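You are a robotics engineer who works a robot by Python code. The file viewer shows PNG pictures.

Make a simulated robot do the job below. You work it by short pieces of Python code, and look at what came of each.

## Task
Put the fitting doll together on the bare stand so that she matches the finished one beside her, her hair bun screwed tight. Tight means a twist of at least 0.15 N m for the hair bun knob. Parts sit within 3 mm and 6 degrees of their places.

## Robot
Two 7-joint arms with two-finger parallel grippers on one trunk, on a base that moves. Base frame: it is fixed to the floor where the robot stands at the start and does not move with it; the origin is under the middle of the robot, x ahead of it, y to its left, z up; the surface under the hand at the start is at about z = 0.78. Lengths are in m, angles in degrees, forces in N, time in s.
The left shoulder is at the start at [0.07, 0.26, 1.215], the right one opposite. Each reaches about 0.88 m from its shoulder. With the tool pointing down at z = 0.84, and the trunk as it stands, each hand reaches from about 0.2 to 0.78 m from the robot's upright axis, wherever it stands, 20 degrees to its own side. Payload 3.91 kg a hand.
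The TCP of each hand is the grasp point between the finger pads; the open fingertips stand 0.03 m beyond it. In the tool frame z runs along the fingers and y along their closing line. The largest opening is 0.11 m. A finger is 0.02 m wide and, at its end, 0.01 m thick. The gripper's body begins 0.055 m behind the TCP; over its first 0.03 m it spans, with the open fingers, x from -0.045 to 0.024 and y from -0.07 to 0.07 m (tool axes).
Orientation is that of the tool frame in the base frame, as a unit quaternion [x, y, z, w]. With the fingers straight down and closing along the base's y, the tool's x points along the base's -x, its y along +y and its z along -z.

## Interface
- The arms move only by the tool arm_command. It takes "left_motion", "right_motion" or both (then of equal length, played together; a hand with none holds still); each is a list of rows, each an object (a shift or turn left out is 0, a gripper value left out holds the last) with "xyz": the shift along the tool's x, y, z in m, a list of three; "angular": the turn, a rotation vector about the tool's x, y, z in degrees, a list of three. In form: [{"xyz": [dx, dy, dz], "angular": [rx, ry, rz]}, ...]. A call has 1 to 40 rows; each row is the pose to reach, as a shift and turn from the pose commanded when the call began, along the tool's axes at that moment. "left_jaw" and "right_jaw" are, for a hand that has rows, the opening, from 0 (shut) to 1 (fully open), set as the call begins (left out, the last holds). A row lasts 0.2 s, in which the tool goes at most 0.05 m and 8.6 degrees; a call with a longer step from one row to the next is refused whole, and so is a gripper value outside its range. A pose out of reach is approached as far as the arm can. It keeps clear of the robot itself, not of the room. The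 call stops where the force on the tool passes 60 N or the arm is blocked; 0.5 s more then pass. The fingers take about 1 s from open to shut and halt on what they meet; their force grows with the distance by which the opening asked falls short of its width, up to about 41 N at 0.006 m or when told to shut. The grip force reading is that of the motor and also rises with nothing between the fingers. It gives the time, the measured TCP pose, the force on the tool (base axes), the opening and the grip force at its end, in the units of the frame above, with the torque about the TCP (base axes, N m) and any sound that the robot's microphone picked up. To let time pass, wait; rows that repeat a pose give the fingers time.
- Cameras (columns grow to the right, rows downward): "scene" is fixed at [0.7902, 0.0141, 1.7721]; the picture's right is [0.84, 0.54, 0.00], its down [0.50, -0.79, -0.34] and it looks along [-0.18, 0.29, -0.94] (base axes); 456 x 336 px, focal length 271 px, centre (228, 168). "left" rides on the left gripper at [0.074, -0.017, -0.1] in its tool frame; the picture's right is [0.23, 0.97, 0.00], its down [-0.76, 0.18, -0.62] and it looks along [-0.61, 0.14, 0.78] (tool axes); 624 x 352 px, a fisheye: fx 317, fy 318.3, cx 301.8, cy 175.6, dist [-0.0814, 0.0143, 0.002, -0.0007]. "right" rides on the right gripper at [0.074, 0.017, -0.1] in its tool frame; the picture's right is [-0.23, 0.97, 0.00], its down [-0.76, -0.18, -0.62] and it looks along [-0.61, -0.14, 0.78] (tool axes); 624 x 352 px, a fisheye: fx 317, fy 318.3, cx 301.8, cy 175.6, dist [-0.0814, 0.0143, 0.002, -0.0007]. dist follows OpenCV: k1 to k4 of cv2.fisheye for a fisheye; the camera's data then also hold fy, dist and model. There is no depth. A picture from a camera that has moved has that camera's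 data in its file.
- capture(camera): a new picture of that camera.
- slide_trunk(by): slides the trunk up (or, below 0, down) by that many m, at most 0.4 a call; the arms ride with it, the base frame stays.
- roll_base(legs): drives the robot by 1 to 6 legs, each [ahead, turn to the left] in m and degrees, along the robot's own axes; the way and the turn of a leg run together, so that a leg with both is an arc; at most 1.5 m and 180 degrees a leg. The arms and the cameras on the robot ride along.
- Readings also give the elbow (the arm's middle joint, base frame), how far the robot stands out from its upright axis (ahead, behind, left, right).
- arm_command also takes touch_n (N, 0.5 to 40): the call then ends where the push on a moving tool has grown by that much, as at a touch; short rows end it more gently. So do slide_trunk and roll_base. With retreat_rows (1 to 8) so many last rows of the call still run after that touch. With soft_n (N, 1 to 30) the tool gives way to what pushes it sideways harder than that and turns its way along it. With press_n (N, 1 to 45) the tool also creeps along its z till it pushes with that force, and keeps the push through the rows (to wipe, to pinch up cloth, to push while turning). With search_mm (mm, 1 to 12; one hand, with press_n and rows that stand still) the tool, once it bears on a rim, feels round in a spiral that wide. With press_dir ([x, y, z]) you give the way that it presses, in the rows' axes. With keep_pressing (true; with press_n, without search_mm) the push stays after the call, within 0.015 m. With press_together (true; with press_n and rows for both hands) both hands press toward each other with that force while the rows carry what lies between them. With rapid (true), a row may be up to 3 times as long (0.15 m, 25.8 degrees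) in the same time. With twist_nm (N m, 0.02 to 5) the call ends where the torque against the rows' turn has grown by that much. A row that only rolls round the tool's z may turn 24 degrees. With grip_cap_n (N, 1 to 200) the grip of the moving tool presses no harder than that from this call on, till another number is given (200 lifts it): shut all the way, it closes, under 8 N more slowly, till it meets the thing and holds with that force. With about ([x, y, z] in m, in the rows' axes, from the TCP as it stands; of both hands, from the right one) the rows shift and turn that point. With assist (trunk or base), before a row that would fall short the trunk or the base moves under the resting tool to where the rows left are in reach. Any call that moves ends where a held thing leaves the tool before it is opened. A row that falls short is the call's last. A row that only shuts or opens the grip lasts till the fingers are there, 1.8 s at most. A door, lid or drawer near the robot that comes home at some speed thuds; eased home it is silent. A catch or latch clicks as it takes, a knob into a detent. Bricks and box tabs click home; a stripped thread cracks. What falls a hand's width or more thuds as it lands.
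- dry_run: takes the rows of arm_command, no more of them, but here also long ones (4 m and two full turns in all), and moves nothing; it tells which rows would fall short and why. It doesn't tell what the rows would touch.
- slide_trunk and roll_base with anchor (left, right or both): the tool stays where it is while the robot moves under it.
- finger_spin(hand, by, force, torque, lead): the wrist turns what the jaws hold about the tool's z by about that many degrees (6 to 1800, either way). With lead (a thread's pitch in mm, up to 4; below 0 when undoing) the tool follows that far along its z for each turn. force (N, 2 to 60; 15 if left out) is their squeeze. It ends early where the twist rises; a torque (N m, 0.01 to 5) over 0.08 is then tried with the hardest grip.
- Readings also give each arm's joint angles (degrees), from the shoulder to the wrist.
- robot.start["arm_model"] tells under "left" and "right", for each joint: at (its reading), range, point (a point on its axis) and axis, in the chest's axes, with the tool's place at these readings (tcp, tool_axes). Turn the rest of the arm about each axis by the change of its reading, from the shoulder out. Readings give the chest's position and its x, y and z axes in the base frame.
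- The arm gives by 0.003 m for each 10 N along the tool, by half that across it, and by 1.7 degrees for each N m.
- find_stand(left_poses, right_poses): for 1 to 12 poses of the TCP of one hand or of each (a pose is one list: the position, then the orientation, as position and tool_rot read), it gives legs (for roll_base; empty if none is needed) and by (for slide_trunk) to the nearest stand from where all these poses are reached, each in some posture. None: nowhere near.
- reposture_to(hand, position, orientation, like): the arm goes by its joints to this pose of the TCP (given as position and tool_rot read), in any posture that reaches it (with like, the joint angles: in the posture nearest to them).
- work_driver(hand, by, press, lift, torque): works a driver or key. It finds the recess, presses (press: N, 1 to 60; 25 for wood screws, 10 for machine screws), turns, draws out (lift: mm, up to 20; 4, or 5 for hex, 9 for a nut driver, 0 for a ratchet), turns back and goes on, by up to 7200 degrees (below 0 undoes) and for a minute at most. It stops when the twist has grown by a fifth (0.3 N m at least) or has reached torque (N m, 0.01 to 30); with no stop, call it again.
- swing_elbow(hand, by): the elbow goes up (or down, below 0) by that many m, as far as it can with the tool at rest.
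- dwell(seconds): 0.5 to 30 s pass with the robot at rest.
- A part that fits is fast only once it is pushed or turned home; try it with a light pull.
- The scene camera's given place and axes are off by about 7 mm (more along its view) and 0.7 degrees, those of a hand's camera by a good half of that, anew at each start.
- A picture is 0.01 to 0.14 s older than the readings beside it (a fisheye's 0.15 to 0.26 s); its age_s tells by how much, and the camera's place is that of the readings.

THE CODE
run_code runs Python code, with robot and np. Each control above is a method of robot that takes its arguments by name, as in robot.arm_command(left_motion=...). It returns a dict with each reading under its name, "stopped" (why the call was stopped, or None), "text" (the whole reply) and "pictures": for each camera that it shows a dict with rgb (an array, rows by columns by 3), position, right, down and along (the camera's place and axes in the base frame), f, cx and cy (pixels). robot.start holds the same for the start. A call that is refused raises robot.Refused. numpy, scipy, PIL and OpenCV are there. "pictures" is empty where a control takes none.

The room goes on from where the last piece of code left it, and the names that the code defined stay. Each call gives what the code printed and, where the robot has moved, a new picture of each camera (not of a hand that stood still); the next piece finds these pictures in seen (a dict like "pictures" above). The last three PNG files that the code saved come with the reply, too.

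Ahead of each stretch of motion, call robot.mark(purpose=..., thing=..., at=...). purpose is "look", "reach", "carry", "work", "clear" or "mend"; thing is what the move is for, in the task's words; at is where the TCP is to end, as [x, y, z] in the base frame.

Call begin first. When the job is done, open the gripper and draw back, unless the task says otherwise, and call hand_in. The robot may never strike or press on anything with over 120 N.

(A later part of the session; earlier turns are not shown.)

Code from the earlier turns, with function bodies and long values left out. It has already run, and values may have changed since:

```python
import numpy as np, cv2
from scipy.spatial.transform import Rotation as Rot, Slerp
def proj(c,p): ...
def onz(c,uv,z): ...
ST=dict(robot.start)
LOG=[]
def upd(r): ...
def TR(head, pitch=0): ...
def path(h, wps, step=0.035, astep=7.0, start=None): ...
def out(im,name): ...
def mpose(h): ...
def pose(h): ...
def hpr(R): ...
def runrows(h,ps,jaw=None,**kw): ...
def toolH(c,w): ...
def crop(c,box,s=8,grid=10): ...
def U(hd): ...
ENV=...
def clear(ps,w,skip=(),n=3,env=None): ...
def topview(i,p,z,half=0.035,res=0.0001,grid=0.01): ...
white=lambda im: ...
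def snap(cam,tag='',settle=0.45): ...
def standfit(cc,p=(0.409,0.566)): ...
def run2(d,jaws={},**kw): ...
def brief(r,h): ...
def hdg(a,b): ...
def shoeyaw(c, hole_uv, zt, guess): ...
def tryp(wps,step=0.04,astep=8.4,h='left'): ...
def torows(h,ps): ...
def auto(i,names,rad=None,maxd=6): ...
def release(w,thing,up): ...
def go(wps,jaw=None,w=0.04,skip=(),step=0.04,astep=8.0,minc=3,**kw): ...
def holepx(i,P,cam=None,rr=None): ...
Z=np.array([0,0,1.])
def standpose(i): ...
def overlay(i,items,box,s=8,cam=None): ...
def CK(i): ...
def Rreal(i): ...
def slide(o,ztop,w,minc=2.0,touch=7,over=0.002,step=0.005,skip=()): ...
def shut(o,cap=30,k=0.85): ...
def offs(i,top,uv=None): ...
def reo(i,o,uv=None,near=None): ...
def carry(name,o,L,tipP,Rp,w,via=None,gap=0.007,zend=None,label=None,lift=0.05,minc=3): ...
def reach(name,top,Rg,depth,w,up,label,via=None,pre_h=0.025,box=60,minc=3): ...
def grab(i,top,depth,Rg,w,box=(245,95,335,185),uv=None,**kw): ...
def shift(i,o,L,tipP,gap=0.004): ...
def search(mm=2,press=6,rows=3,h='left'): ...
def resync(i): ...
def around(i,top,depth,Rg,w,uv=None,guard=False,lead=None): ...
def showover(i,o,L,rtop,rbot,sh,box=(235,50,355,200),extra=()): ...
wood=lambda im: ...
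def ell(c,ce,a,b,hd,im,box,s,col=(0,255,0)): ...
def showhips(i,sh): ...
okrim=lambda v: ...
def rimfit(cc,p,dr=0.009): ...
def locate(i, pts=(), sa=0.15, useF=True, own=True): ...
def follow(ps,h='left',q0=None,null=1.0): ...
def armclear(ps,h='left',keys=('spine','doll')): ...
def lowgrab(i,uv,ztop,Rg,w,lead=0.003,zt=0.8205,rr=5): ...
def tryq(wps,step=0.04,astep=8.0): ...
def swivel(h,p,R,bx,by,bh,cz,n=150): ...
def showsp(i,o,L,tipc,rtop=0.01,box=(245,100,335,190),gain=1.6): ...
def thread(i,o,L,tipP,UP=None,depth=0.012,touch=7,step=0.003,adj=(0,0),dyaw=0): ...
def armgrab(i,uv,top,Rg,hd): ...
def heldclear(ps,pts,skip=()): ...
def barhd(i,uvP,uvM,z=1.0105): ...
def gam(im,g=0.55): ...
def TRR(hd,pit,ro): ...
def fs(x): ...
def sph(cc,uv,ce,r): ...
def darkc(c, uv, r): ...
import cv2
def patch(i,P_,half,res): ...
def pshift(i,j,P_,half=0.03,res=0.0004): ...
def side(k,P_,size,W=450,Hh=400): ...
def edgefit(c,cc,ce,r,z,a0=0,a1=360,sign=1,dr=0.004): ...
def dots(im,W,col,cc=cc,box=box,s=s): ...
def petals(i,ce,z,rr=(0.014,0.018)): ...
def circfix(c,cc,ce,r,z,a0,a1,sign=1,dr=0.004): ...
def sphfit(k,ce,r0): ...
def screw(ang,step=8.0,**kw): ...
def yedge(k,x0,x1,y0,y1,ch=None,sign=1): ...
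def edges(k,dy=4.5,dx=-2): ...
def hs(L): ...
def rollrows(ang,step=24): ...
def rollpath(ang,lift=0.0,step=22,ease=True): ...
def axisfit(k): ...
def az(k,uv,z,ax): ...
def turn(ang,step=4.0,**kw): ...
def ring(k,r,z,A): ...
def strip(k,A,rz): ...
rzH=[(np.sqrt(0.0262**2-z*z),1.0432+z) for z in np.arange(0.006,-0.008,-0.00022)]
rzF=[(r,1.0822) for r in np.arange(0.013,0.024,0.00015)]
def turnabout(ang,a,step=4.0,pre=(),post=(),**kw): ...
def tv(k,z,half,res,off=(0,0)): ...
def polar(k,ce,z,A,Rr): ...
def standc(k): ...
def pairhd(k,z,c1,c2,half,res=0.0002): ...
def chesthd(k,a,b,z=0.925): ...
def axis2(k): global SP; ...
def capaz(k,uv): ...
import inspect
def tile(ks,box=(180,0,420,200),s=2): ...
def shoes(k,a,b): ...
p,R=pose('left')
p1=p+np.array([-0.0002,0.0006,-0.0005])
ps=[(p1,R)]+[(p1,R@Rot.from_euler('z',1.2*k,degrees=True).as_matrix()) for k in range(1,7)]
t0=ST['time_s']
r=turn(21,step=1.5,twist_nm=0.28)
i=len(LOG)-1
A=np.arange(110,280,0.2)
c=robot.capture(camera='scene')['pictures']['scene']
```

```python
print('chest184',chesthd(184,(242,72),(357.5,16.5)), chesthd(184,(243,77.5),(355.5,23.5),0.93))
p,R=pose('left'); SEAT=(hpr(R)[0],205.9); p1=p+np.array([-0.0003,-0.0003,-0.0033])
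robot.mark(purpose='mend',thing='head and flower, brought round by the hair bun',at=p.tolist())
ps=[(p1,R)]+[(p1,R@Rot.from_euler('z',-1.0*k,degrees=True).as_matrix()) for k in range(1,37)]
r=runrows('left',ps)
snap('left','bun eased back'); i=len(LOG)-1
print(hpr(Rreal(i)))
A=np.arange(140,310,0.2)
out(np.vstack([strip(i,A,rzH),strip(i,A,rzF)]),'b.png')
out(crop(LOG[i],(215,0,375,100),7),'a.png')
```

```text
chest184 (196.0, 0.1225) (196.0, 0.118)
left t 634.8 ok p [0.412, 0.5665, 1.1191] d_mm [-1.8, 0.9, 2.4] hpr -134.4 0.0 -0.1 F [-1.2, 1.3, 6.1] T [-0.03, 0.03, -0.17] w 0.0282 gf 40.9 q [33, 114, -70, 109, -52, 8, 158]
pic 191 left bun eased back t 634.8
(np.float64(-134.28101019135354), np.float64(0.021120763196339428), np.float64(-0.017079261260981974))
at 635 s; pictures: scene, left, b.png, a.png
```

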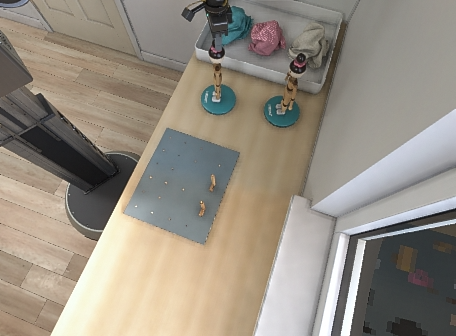

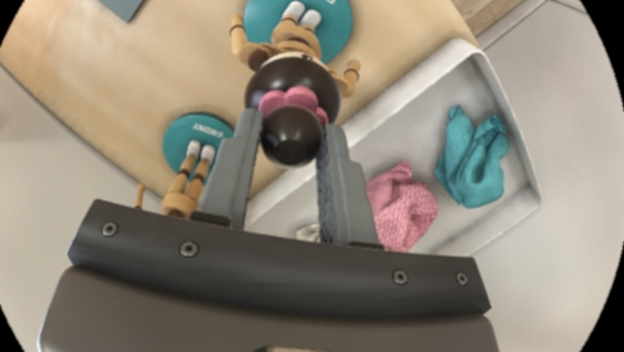

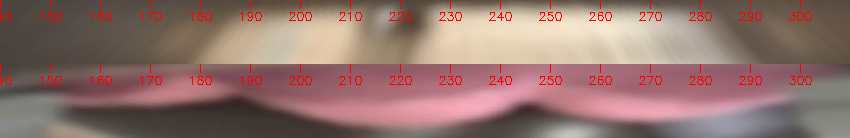

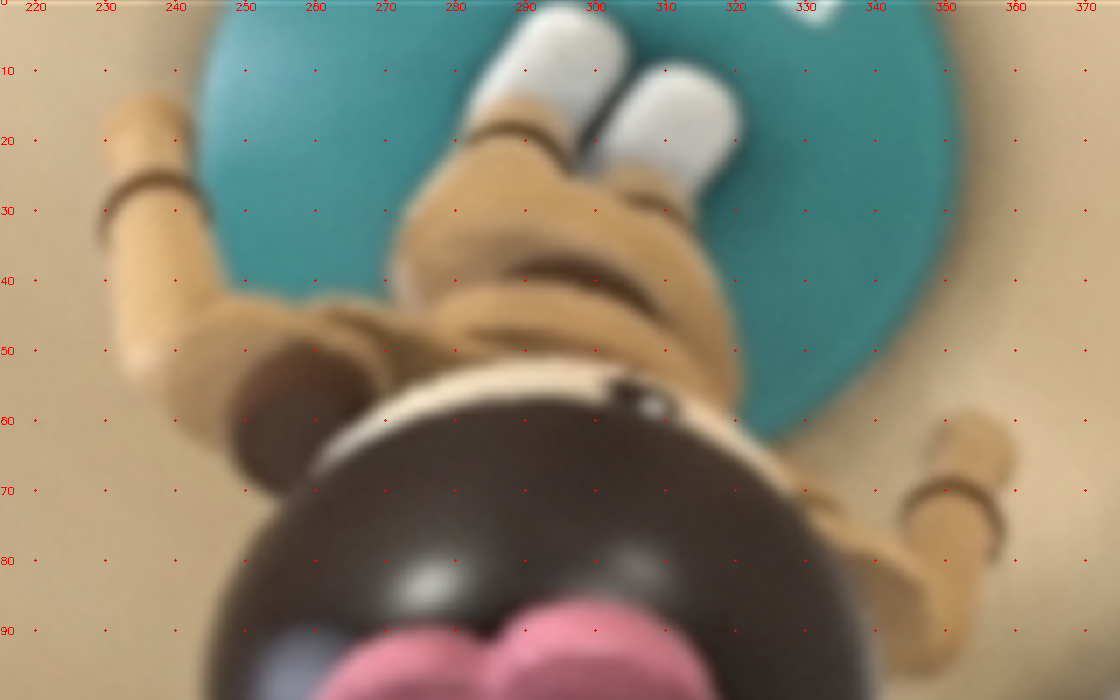

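```python
print(shoes(191,(295.5,7),(312,15)))
print('chest191',chesthd(191,(236,19),(353.7,64.5)), chesthd(191,(237.5,25.3),(351,69.3),0.93))
c1=onz(CK(191),(288,18),0.856)[:2]; c2=onz(CK(191),(308,28.5),0.856)[:2]; print(pairhd(191,0.856,c2,c1,0.006))
```

```text
(207.4, array([0.3971, 0.5545]))
chest191 (215.3, 0.1224) (215.2, 0.1167)
(206.5, 0.0238, 0.88)
at 635 s; pictures: none, as the robot has not moved
```

```python
p,R=pose('left'); p1=p+np.array([-0.0002,0.0002,-0.0005])
R1=R@Rot.from_euler('z',16,degrees=True).as_matrix()
r=runrows('left',[(p,R1)])
snap('left','quick forward'); j=len(LOG)-1
ps=[(p1,R1@Rot.from_euler('z',-0.55*k,degrees=True).as_matrix()) for k in range(1,41)]
r=runrows('left',ps)
snap('left','bun eased back 2'); i=len(LOG)-1
print(hpr(Rreal(j)),hpr(Rreal(i)))
out(np.vstack([strip(j,A,rzH),strip(j,A,rzF),strip(i,A,rzH),strip(i,A,rzF)]),'b.png')
out(np.hstack([crop(LOG[k],(215,0,375,100),4.5) for k in (j,i)]),'a.png')
```

```text
left t 635.3 ok p [0.4122, 0.5662, 1.1189] d_mm [-1.6, 0.6, 2.2] hpr -149.0 -0.1 -0.0 F [-0.1, -0.6, 6.9] T [0.09, 0.09, 0.18] w 0.0282 gf 40.8 q [32, 114, -70, 109, -50, 9, 143]
pic 192 left quick forward t 635.3
left t 643.6 ok p [0.4118, 0.5665, 1.1187] d_mm [-1.8, 0.7, 2.5] hpr -128.2 -0.1 0.1 F [-1.0, 1.3, 6.1] T [-0.05, 0.09, -0.1] w 0.0282 gf 40.9 q [34, 114, -70, 109, -52, 8, 164]
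pic 193 left bun eased back 2 t 643.6
(np.float64(-149.2468390307884), np.float64(-0.06638057890159954), np.float64(-0.0857586084728215)) (np.float64(-128.09035781057938), np.float64(0.007342716742640828), np.float64(0.061370721091866594))
at 644 s; pictures: scene, left, b.png, a.png
```

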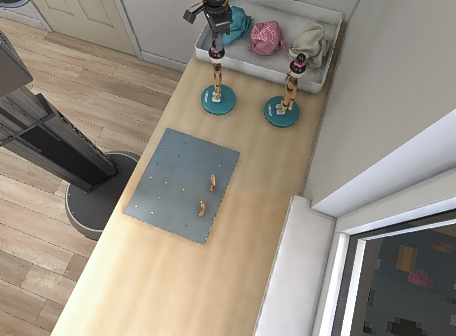

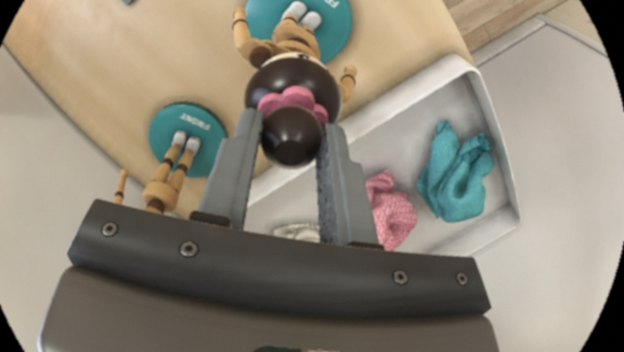

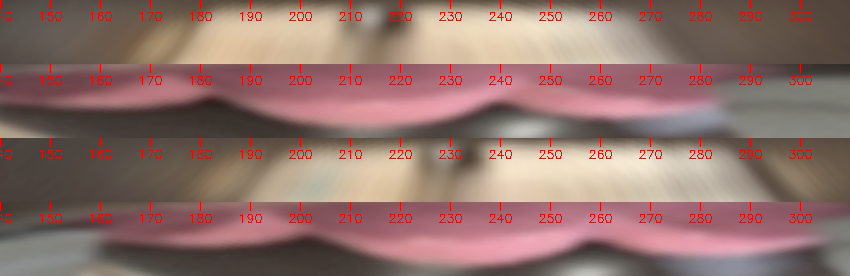

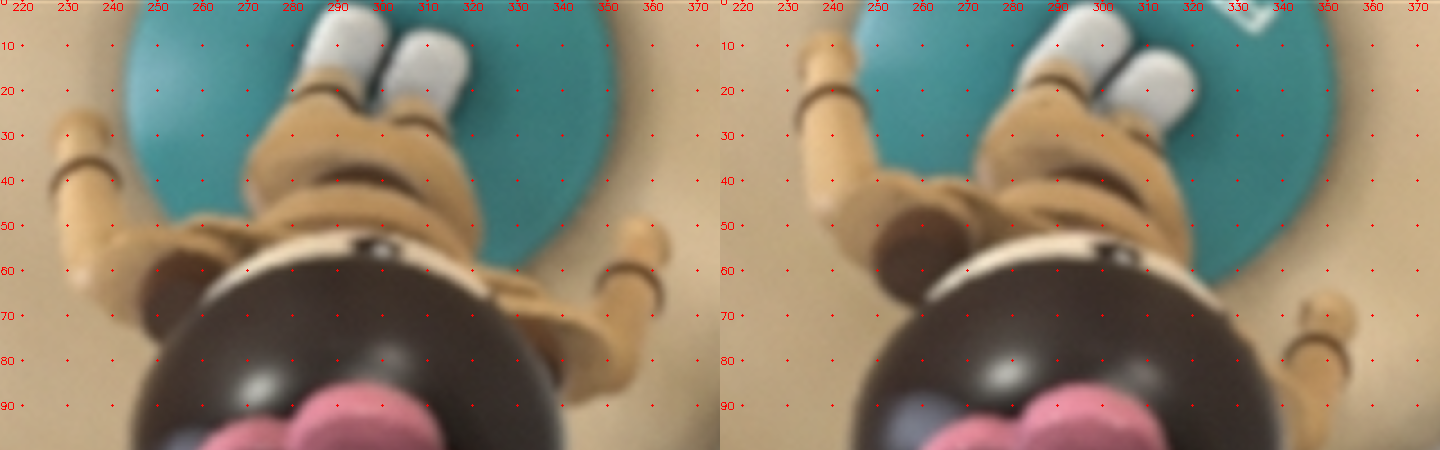

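```python
print(shoes(192,(292.5,6.5),(310.5,12)),shoes(193,(298,7),(312.5,16.5)))
print('chest192',chesthd(192,(233,30),(358,54)), chesthd(192,(234.5,35.7),(355.3,59),0.93))
print('chest193',chesthd(193,(239,13),(350,71)), chesthd(193,(240,19.7),(348,75),0.93))
for k,a,b in [(192,(287,19.5),(308,26.3)),(193,(289.5,17),(308,29))]:
    c1=onz(CK(k),a,0.856)[:2]; c2=onz(CK(k),b,0.856)[:2]; print(pairhd(k,0.856,c2,c1,0.006))
```

```text
(202.9, array([0.3956, 0.5552])) (207.6, array([0.3966, 0.555 ]))
chest192 (211.4, 0.1224) (211.4, 0.1169)
chest193 (214.7, 0.1223) (215.2, 0.117)
(202.1, 0.0243, 0.93)
(205.9, 0.0233, 0.75)
at 644 s; pictures: none, as the robot has not moved
```

```python
p,R=pose('left'); print(hpr(R))
ps=[(p,R@Rot.from_euler('z',-0.5*k,degrees=True).as_matrix()) for k in range(1,9)]
r=runrows('left',ps)
robot.mark(purpose='work',thing='hair bun',at=p.tolist())
p,R=pose('left'); a=(hpr(R)[0]-195.0)%360; print(a)
Re=R@Rot.from_euler('z',a,degrees=True).as_matrix()
r=runrows('left',[(p,R@Rot.from_euler('z',a/2,degrees=True).as_matrix()),(p,Re),(p,Re),(p,Re),(p,Re),(p,Re)])
snap('left','near seat'); i=len(LOG)-1
print(hpr(Rreal(i)))
A=np.arange(120,290,0.2)
out(np.vstack([strip(i,A,rzH),strip(i,A,rzF)]),'b.png')
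out(crop(LOG[i],(215,0,375,100),7),'a.png')
```

```text
(np.float64(-127.90160990185291), np.float64(0.08388400565807758), np.float64(-0.07808862768342299))
left t 645.4 ok p [0.4116, 0.5665, 1.1186] d_mm [-2.0, 0.7, 2.4] hpr -123.9 -0.2 0.0 F [-0.9, 1.0, 7.1] T [-0.02, 0.09, -0.12] w 0.0282 gf 40.7 q [34, 114, -70, 109, -52, 8, 168]
41.09838897180492
left t 646.6 ok p [0.4146, 0.5668, 1.1165] d_mm [1.0, 1.0, 0.3] hpr -163.8 0.3 -0.3 F [0.0, -0.3, 3.9] T [-0.06, 0.03, 0.48] w 0.0284 gf 41.2 q [30, 114, -69, 109, -49, 9, 129]
pic 194 left near seat t 646.6
(np.float64(-164.013680166418), np.float64(0.17667766333410617), np.float64(-0.24347157088579394))
at 647 s; pictures: scene, left, b.png, a.png
```

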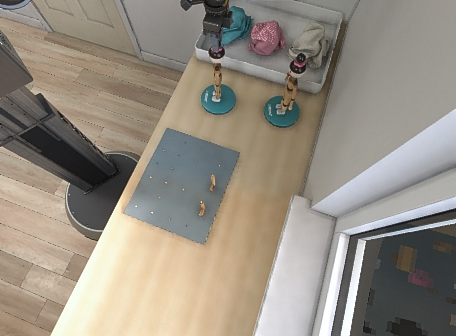

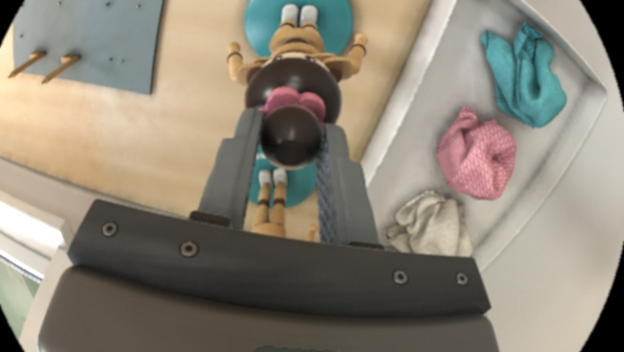

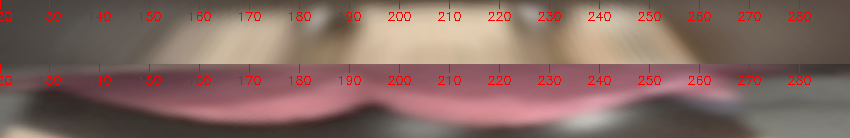

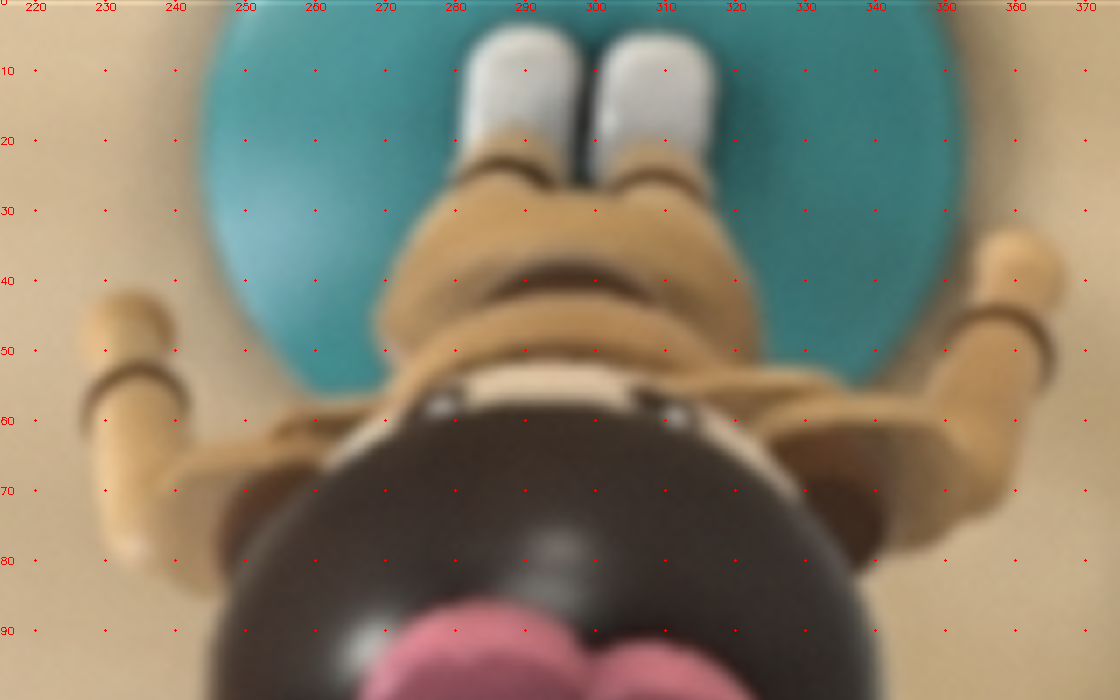

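```python
print(r['text'][:1500])
r=upd(robot.dwell(seconds=0.5)); brief(r,'left'); print(r.get('heard'))
print(shoes(194,(289.5,9),(308.5,10)))
print('chest194',chesthd(194,(233,47),(360.5,38.7)), chesthd(194,(234.5,52.7),(358,44.5),0.93))
c1=onz(CK(194),(286.5,23.3),0.856)[:2]; c2=onz(CK(194),(308.5,25),0.856)[:2]; print(pairhd(194,0.856,c2,c1,0.006))
```

```text
time_s: 646.6
left_position: [0.4146, 0.5668, 1.1165]
left_tool_rot: [-0.141, 0.99, -0.003, -0.002]
left_wrist_force: [0.0, -0.3, 3.9]
left_mean force: [-0.68, -0.57, 4.18]
left_ft_torque: [-0.06, 0.03, 0.48]
left_grip_width: 0.0284
left_gripper_force: 41.2
left_joint angles: [29.5, 114.1, -68.9, 108.7, -48.9, 9.3, 128.8]
left_elbow: [0.2269, 0.5738, 1.5309]
right_position: [0.3074, -0.4675, 1.3299]
right_tool_rot: [0.501, 0.865, 0.0, -0.002]
right_wrist_force: [0.4, -0.4, 0.1]
right_mean force: [0.29, 0.46, 0.26]
right_ft_torque: [0.0, -0.01, 0.01]
right_grip_width: 0.1098
right_gripper_force: 0.2
right_joint angles: [140.3, 42.8, -127.5, 117.5, -74.0, 31.0, -162.9]
right_elbow: [0.0835, -0.565, 1.6267]
left joints allow a turn about the tool's z of: [310.0, -40.0]
trunk travel left (down, up): [-0.923, 0.017]
robot x, y, heading: [0.0015, 0.0012, -20.0]
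stands out: [0.505, 0.284, 0.734, 0.58]
chest position: [-0.0002, 0.0001, 1.4107]
chest axes: [[0.9394, -0.3427, 0.0], [0.3427, 0.9394, 0.0006], [-0.0002, -0.0005, 1.0]]
left t 647.1 ok p [0.4146, 0.5668, 1.1165] d_mm [1.0, 1.0, 0.3] hpr -163.8 0.3 -0.3 F [-0.9, -0.1, 4.1] T [-0.08, 0.01, 0.49] w 0.0284 gf 40.4 q [30, 114, -69, 109, -49, 9, 129]
None
(205.4, array([0.3941, 0.5565]))
chest194 (212.6, 0.1223) (212.7, 0.1172)
(204.1, 0.0243, 0.89)
at 647 s; pictures: scene
```

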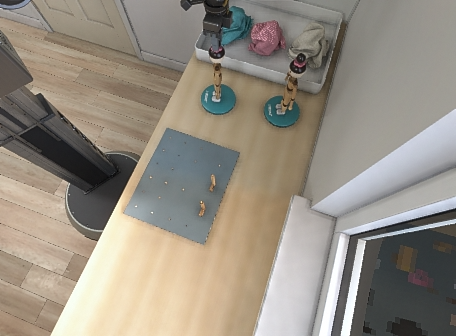

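```python
print([(k,LOG[k]['w']) for k in (85,92,100,108,115)])
ax,dz,e=axis2(194); print(ax,dz,e, standc(194))
ENV0={k:v.copy() for k,v in ENV.items()}
def setenv(ax,C,S):
    for k in ['leg','body','spine','waistOn','chestOn','armOnP','armOnM','capOnP','capOnM','neckOn','headOn','hairOn','flowerOn']:
        a=(S if k in('leg','body') else C)-198.9; D=Rot.from_euler('z',a,degrees=True).as_matrix()
        ENV[k]=(ENV0[k]-np.array([0.4092,0.5658,0]))@D.T+np.r_[ax,0]
    g=np.random.RandomState(0).randn(400,3); ENV['bunOn']=g/np.linalg.norm(g,axis=1)[:,None]*0.0145+np.r_[ax,1.0945]
AX=np.array([0.4138,0.5657]); CH=212.6; setenv(AX,CH,204.3)
def sidegrip(AX,CH,pitch,r=0.017,z=0.985):
    R=TR(CH-90,pitch); tip=np.r_[AX,z]+r*U(CH+90); return tip-0.03*R[:,2],R
for pt in (30,35,40,45,50):
    g,Rg=sidegrip(AX,CH,pt); print(pt,np.round(g,4),clear([(g,Rg)],0.042,n=6),clear([(g,Rg)],0.022,n=7))
out(topview(84,LOG[84]['cmd'][:2,3],LOG[85]['cmd'][2,3]-0.012,0.04,0.0001),'a.png')
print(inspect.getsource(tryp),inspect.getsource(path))
```

```text
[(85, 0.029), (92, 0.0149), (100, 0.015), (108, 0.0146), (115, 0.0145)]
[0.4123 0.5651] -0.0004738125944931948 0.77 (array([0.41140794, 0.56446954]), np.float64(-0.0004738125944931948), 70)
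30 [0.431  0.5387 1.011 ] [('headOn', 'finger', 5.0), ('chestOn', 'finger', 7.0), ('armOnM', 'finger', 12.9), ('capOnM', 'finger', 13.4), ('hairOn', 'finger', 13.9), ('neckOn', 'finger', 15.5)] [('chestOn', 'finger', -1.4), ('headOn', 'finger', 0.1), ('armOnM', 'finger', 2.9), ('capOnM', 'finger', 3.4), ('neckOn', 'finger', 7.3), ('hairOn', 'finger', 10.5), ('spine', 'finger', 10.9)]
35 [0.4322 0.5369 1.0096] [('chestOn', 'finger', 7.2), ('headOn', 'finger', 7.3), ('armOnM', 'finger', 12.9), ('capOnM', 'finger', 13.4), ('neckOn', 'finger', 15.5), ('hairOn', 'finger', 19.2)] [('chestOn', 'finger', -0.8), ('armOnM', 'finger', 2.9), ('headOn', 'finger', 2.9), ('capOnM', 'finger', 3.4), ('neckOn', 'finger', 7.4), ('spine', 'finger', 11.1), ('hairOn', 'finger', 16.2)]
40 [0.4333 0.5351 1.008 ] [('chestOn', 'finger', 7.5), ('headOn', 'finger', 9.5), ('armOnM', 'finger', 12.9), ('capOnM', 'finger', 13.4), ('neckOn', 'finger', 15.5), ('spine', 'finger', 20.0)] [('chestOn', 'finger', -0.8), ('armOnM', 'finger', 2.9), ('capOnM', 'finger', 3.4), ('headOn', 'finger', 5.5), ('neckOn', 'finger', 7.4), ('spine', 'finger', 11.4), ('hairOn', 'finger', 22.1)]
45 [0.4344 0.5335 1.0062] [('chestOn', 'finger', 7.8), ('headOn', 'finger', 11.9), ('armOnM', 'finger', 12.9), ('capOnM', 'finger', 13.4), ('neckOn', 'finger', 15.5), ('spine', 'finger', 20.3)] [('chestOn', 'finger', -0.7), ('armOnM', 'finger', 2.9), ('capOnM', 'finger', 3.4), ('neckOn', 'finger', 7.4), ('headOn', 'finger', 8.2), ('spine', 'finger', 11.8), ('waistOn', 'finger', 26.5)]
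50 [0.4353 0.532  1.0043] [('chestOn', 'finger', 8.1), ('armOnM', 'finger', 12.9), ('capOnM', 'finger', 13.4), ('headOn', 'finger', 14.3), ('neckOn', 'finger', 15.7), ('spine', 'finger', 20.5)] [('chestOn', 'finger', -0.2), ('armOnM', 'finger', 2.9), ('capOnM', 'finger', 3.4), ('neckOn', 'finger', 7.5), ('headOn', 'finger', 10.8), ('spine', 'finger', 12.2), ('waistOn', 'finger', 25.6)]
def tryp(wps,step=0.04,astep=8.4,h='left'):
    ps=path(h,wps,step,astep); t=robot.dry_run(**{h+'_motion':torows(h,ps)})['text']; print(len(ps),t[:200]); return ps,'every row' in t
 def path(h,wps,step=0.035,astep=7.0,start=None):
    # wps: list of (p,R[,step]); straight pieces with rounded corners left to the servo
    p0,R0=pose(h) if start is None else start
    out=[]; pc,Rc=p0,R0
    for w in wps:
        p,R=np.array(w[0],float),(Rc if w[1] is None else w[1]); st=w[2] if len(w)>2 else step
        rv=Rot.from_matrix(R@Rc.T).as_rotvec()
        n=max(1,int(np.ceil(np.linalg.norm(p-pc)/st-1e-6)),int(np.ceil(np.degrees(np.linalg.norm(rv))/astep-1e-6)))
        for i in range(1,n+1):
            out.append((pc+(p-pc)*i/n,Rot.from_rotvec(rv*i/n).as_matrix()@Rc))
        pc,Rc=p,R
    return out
at 647 s; pictures: a.png
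```

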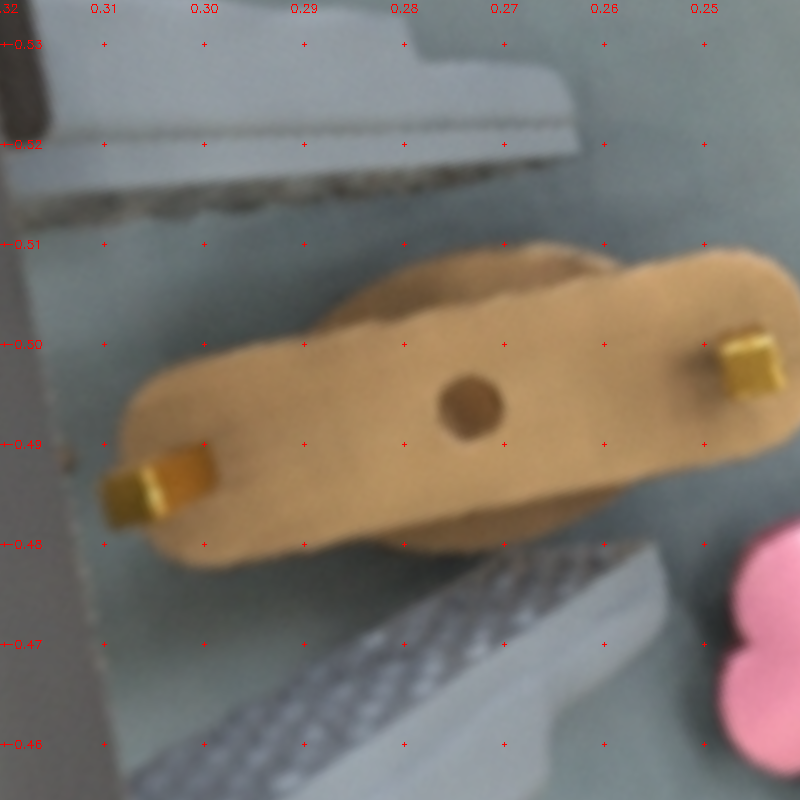

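```python
AX=np.array([0.4128,0.5652]); setenv(AX,CH,204.3)
g,Rg=sidegrip(AX,CH,40,r=0.020); pre=g-0.035*Rg[:,2]
p,R=pose('left')
wps=[(p+Z*0.034,R),(np.r_[AX,1.152]+0.04*U(CH+90),TR(168,14)),(np.r_[AX,1.115]+0.075*U(CH+90),TR(140,30)),(pre-0.025*Rg[:,2],Rg),(pre,Rg,0.02),(pre,Rg)]
ps,ok=tryp(wps,0.03,8.0); print(ok,clear(ps[2:],0.046,n=5))
if ok and clear(ps[2:],0.046)[0][2]>4:
    release(0.046,'hair bun',0.034)
    robot.mark(purpose='mend',thing='chest, turned off the front',at=g.tolist())
    r=runrows('left',path('left',wps,0.03,8.0))
    snap('left','before shoulder'); i=len(LOG)-1
    out(crop(LOG[i],(180,0,420,220),5),'a.png')
```

```text
17 left hand would fall short: row 15, 16, 17 (row 15: joint 1 at its end (1 is at the shoulder); short by 0.014 m and 1.0 degrees; another posture of the arm reaches the last pose; with assist the robot
False [('bunOn', 'finger', 13.2), ('headOn', 'finger', 14.3), ('capOnM', 'finger', 16.7), ('armOnM', 'finger', 17.3), ('chestOn', 'finger', 22.3)]
at 647 s; pictures: scene
```

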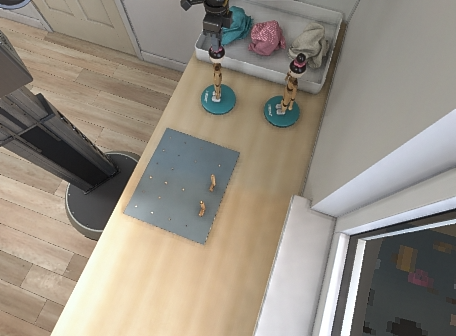

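```python
def dry(wps,step=0.04,astep=8.4):
    ps=path('left',wps,step,astep); return robot.dry_run(left_motion=torows('left',ps))['text']
def plan(side,pitch):
    hd=CH-90; R_=TR(hd,pitch if side=='M' else -pitch); az_=CH+90 if side=='M' else CH-90
    tip=np.r_[AX,0.985]+0.02*U(az_); g=tip-0.03*R_[:,2]; sg=1 if side=='M' else -1
    D=Rot.from_euler('z',-12,degrees=True).as_matrix(); c=np.r_[AX,0]
    w=[(p+Z*0.034,R),(np.r_[AX,1.152]+0.04*U(az_),TR(168,sg*14)),(np.r_[AX,1.115]+0.075*U(az_),TR(140,sg*min(30,pitch))),(g-0.06*R_[:,2],R_),(g,R_,0.02)]
    return w,w+[(c+D@(g-c),D@R_)],g,R_
for side,pt in [('M',40),('M',30),('P',40),('P',50)]:
    w,w2,g_,R_=plan(side,pt); print(side,pt,dry(w2)[:600]); print('   ',clear(path('left',w,0.01,3)[4:],0.046,n=4))
```

```text
M 40 left hand would fall short: row 12, 13, 14, 15, 16, 17 (row 12: joint 1 at its end (1 is at the shoulder); short by 0.004 m and 1.0 degrees; another posture of the arm reaches the last pose; with assist the robot looks for a place from which the rows are in reach)
    [('chestOn', 'finger', 10.1), ('headOn', 'finger', 12.7), ('bunOn', 'finger', 13.1), ('armOnM', 'finger', 14.9)]
M 30 every row is in reach
    [('headOn', 'finger', 8.3), ('chestOn', 'finger', 9.7), ('bunOn', 'finger', 13.1), ('armOnM', 'finger', 14.9)]
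P 40 every row is in reach
    [('chestOn', 'finger', 10.0), ('bunOn', 'finger', 13.0), ('headOn', 'finger', 13.2), ('armOnP', 'finger', 14.9)]
P 50 left hand would fall short: row 18 (row 18: joint 3 at its end (1 is at the shoulder); short by 0.007 m and 8.0 degrees; another posture of the arm reaches the last pose; with assist the robot looks for a place from which the rows are in reach)
    [('chestOn', 'finger', 10.7), ('bunOn', 'finger', 13.0), ('armOnP', 'finger', 14.9), ('capOnP', 'finger', 15.4)]
at 647 s; pictures: scene
```

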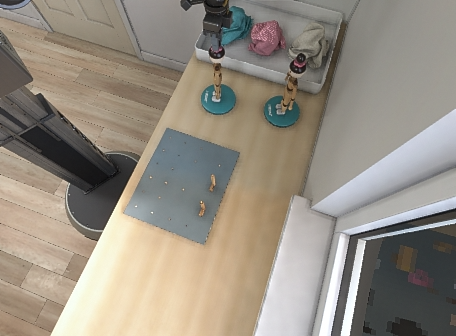

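```python
c=robot.capture(camera='scene')['pictures']['scene']; out(crop(c,(100,0,360,130),5,20),'a.png')
for nm,uv,z in [('wall foot',(150,63),0),('wall foot2',(183,71),0),('bin rim near L',(196,47),0.86),('bin rim far R',(341,13),0.86),('table corner',(347,24),0.78)]:
    print(nm,onz(c,uv,z))
w,w2,g,Rg=plan('P',40); print(g, g-0.27*Rg[:,2], g-0.06*Rg[:,2]+Rg@[0.108,0,-0.135])
SC0=np.mean([robot.capture(camera='scene')['pictures']['scene']['rgb'].astype(np.float32) for _ in range(6)],0)
```

```text
wall foot [-0.58280712  0.98982886  0.        ]
wall foot2 [-0.30961678  1.06905875  0.        ]
bin rim near L [0.19723032 0.68986593 0.86      ]
bin rim far R [0.64086605 1.20567976 0.86      ]
table corner [0.68225589 1.25951024 0.78      ]
[0.39163513 0.59829459 1.00798133] [0.29813003 0.74450444 1.21481333] [0.27952965 0.77358904 1.08793894]
at 647 s; pictures: a.png
```

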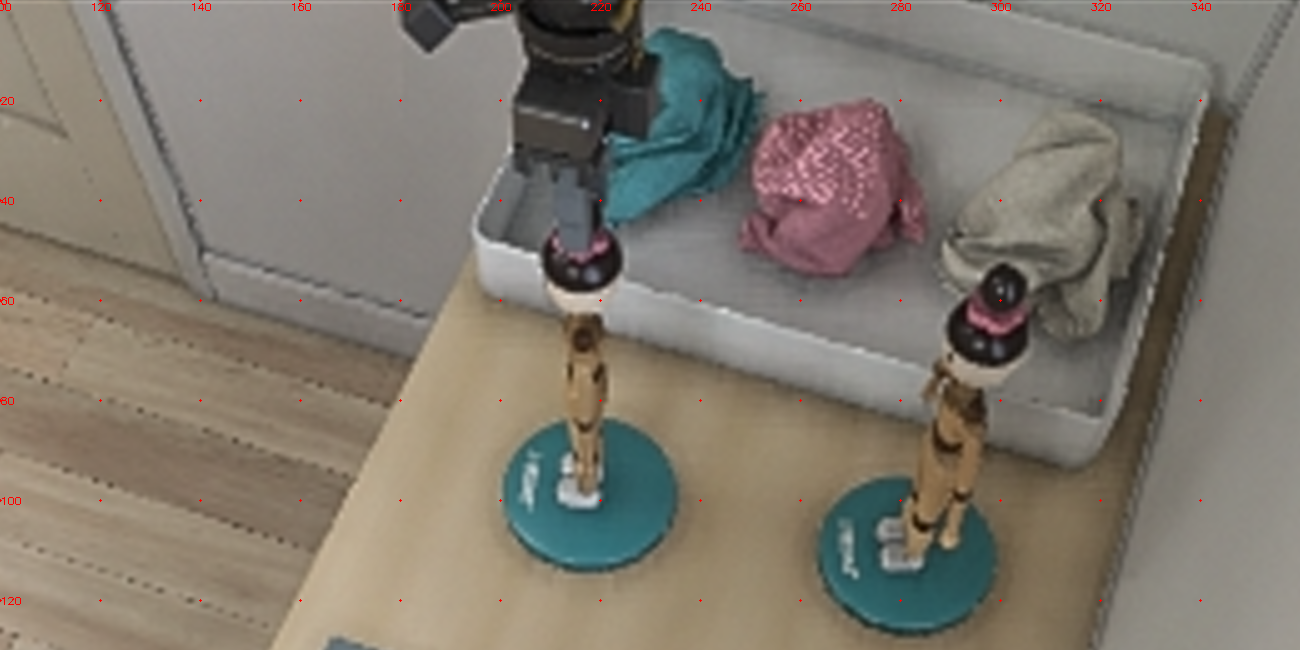

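```python
w,w2,g,Rg=plan('P',40); pre=g-0.022*Rg[:,2]
wps=w[:4]+[(pre,Rg,0.02),(pre,Rg),(pre,Rg)]
ps,ok=tryp(wps,0.03,8.0); print(ok,clear(ps[2:],0.046,n=5))
if ok and clear(ps[2:],0.046)[0][2]>4:
    release(0.046,'hair bun',0.034)
    robot.mark(purpose='mend',thing='chest, turned off the front',at=g.tolist())
    r=runrows('left',path('left',wps,0.03,8.0))
    snap('left','before shoulder'); i=len(LOG)-1
    im=crop(LOG[i],(180,0,420,220),5)
    for k in ['chestOn','capOnP','headOn']:
        for q in proj(CK(i),ENV[k][::3]): cv2.circle(im,(int((q[0]-180)*5),int(q[1]*5)),1,(0,255,0),-1)
    out(im,'a.png')
```

```text
18 every row is in reach
True [('bunOn', 'finger', 13.0), ('headOn', 'finger', 13.3), ('armOnP', 'finger', 15.1), ('capOnP', 'finger', 15.4), ('chestOn', 'finger', 17.6)]
left t 648.3 ok p [0.4128, 0.5668, 1.1176] d_mm [-0.8, 1.0, 1.4] hpr -163.7 0.2 -0.3 F [-0.2, 0.4, 0.8] T [0.0, 0.01, 0.01] w 0.0458 gf 0.1 q [30, 114, -69, 109, -49, 9, 129]
left t 652.2 ok p [0.3828, 0.6116, 1.0238] d_mm [-1.2, 1.4, -1.0] hpr 122.8 -40.1 -0.2 F [-0.4, 0.0, 0.5] T [0.0, 0.01, 0.0] w 0.0458 gf 0.0 q [69, 108, -136, 78, 4, 49, 48]
pic 195 left before shoulder t 652.2
at 652 s; pictures: scene, left, a.png
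```

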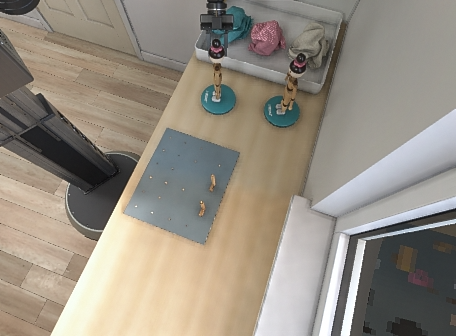

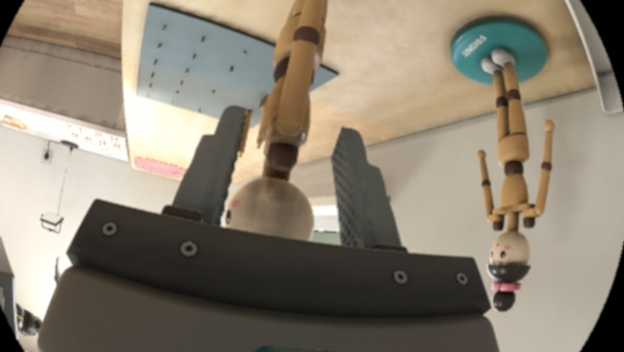

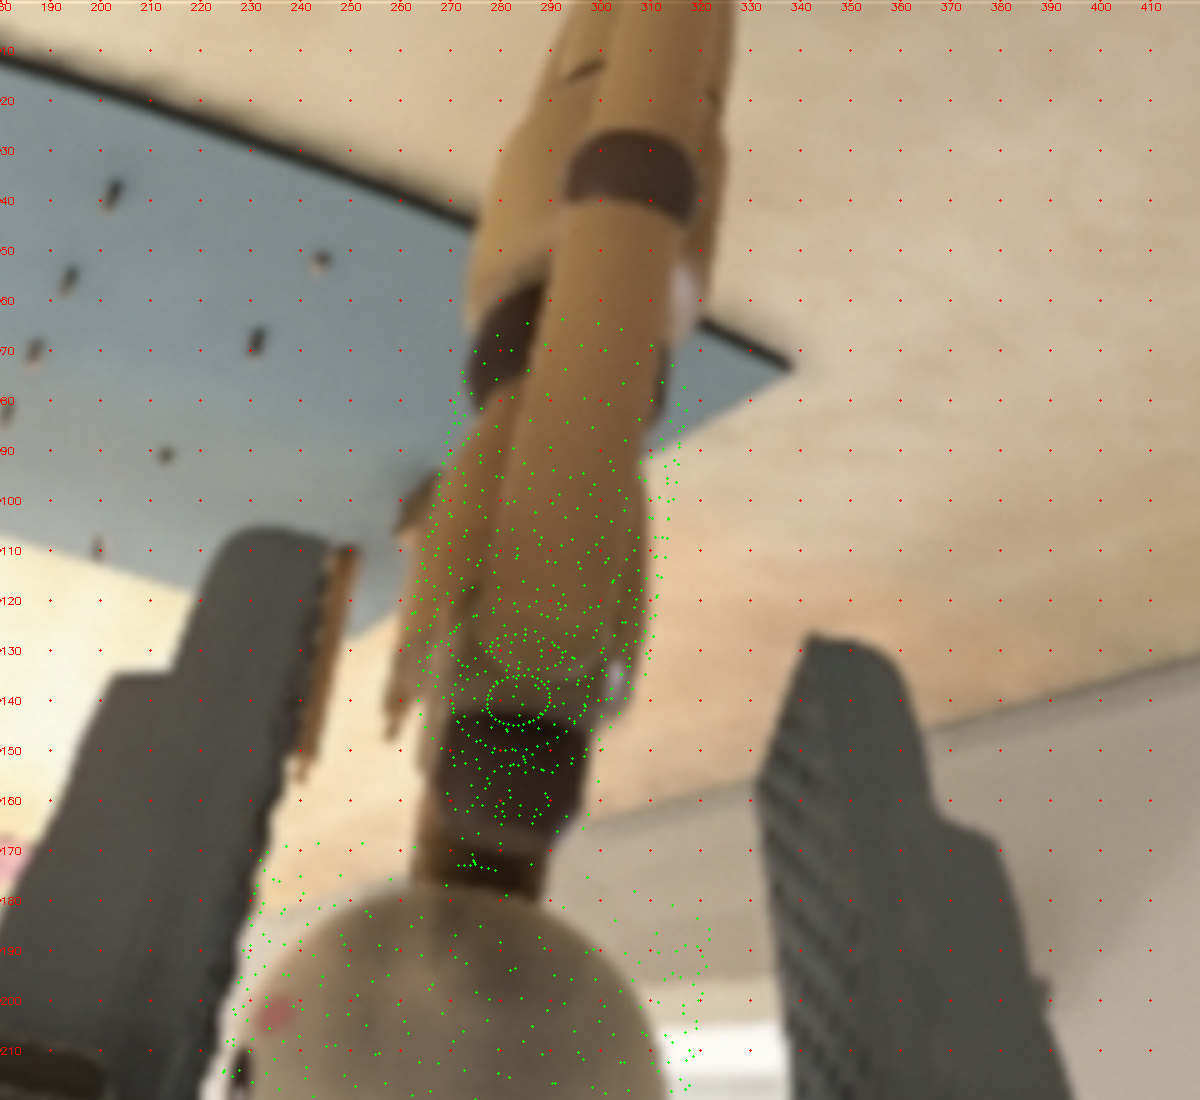

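```python
cc=CK(i); C0=np.array(cc['position']); uP=U(CH-90); uF=U(CH)
def onr(k,uv,r,AX=None,uP=None):
    cc=CK(k); C0=np.array(cc['position']); d=onz(cc,uv,C0[2]-1)-C0; al=np.array(cc['along']); d=d*np.sign(d@al)
    t=(r-(C0-np.r_[AX,0])@uP)/(d@uP); return C0+t*d
for nm,a,b,r_ in [('cap',(267,150),(298,157),0.0275),('neck',(262.5,172),(289.5,178),0.0),('head',(224,212),(313.5,222),0.0),('elbow',(293,33),(319.5,38),0.056),('barrel',(263,118),(309.5,127),0.0)]:
    P1,P2=onr(i,a,r_,AX,uP),onr(i,b,r_,AX,uP); m=(P1+P2)/2
    print(nm,'front',round((m-np.r_[AX,0])@uF*1000,1),'z',round(m[2],4),'w',round(np.linalg.norm(P1-P2),4))
print('tcp front (meas)',(mpose('left')[0]-np.r_[AX,0])@uF*1000,'cam-implied',(toolH(LOG[i],(1,1,0.5))[:3,3]-np.r_[AX,0])@uF*1000, toolH(LOG[i],(1,1,0.5))[:3,3], pose('left')[0])
```

```text
cap front 1.4 z 1.0108 w 0.016
neck front 1.1 z 1.0168 w 0.0161
head front 1.2 z 1.0417 w 0.052
elbow front 2.4 z 0.9575 w 0.0132
barrel front 0.3 z 0.9836 w 0.029
tcp front (meas) 0.27460748589600725 cam-implied -0.8853266463451817 [0.38395852 0.6119414  1.02383878] [0.38401619 0.61020798 1.02483431]
at 652 s; pictures: none, as the robot has not moved
```

```python
AX=AX+0.0011*U(CH)[:2]; CH=213.2; setenv(AX,CH,204.3)
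Rg=TR(CH-90,-40); g=np.r_[AX,0.9855]+0.0205*U(CH-90)-0.03*Rg[:,2]
r=runrows('left',path('left',[(g,Rg,0.012),(g,Rg)]),jaw=0.034/0.11)
snap('left','around shoulder'); j=len(LOG)-1
r=runrows('left',[(g,Rg)]*3,jaw=0.0,grip_cap_n=30)
r=upd(robot.dwell(seconds=0.5)); brief(r,'left'); print(r['left_mean force'])
snap('left','shoulder gripped'); i=len(LOG)-1
out(np.hstack([crop(LOG[k],(215,0,375,220),4) for k in (j,i)]),'a.png')
```

```text
left t 653.0 ok p [0.3904, 0.5995, 1.0068] d_mm [0.3, 1.6, -1.7] hpr 123.3 -39.9 -0.1 F [-0.1, -0.5, 0.9] T [0.02, 0.03, -0.03] w 0.0336 gf 0.1 q [74, 107, -141, 79, 6, 46, 48]
pic 196 left around shoulder t 653.0
left t 654.4 ok p [0.3891, 0.601, 1.0057] d_mm [-1.0, 3.1, -2.8] hpr 123.3 -39.7 -0.2 F [-1.8, 0.8, 0.5] T [0.04, 0.02, -0.02] w 0.019 gf 27.0 q [73, 107, -141, 79, 6, 46, 48]
left t 654.9 ok p [0.3892, 0.6009, 1.0058] d_mm [-0.9, 3.0, -2.7] hpr 123.1 -39.7 -0.3 F [-0.7, 1.1, 0.7] T [0.05, 0.03, -0.03] w 0.019 gf 27.2 q [73, 107, -141, 79, 6, 46, 48]
[-1.79, 1.41, 0.07]
pic 197 left shoulder gripped t 654.9
at 655 s; pictures: scene, left, a.png
```

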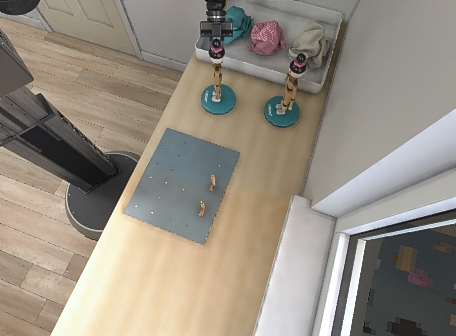

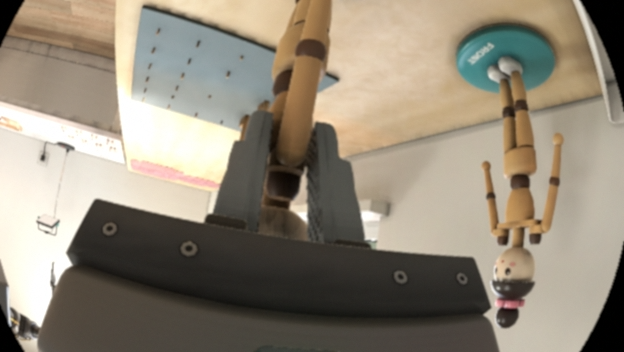

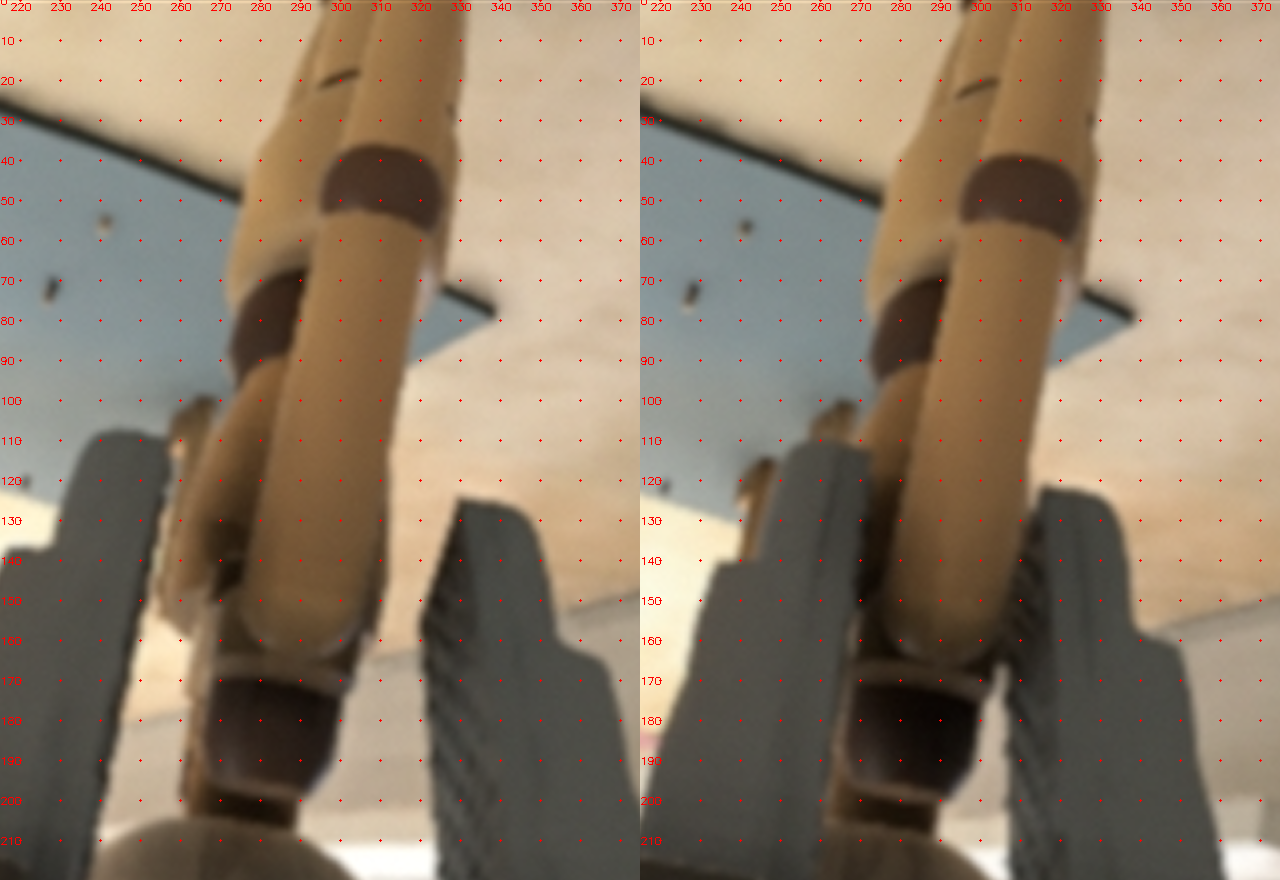

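```python
def arc(ang,step,pre=np.zeros(3),**kw):
    p,R=pose('left'); c=np.r_[AX,0]; p=p+pre; ps=[(p,R)] if np.any(pre) else []; n=int(np.ceil(abs(ang)/step))
    for k in range(1,n+1):
        D=Rot.from_euler('z',ang*k/n,degrees=True).as_matrix(); ps.append((c+D@(p-c),D@R))
    return runrows('left',ps,**kw)
def scn(n=6): return np.mean([robot.capture(camera='scene')['pictures']['scene']['rgb'].astype(np.float32) for _ in range(n)],0)
SC1=scn()
p,R=pose('left'); p1=p+np.array([-0.0004,0.0003,-0.002])
r=runrows('left',[(p1,R)]*3); print(r.get('left_mean force'))
if r['left_mean force'][2]>3.5 and np.hypot(*r['left_mean force'][:2])<4.5:
    r=arc(-5,0.5,twist_nm=0.6)
    snap('left','chest 1'); i=len(LOG)-1
    SC2=scn()
    out(np.hstack([crop({'rgb':s.astype(np.uint8)},(195,40,240,120),10,0) for s in (SC0,SC1,SC2)]),'a.png')
```

```text
left t 655.6 ok p [0.3889, 0.6011, 1.0055] d_mm [-0.8, 2.9, -1.0] hpr 123.4 -40.1 -0.1 F [-1.9, 1.9, 5.9] T [-0.06, 0.04, 0.01] w 0.019 gf 27.4 q [74, 107, -142, 78, 6, 46, 49]
[-1.84, 2.39, 4.18]
left t 657.8 ok p [0.3916, 0.6018, 1.0075] d_mm [-1.1, 1.8, 1.0] hpr 118.6 -40.3 -0.3 F [-2.1, 1.8, 2.9] T [-0.02, 0.05, 0.07] w 0.019 gf 27.1 q [73, 105, -142, 76, 6, 50, 46]
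pic 198 left chest 1 t 657.8
at 658 s; pictures: scene, left, a.png
```

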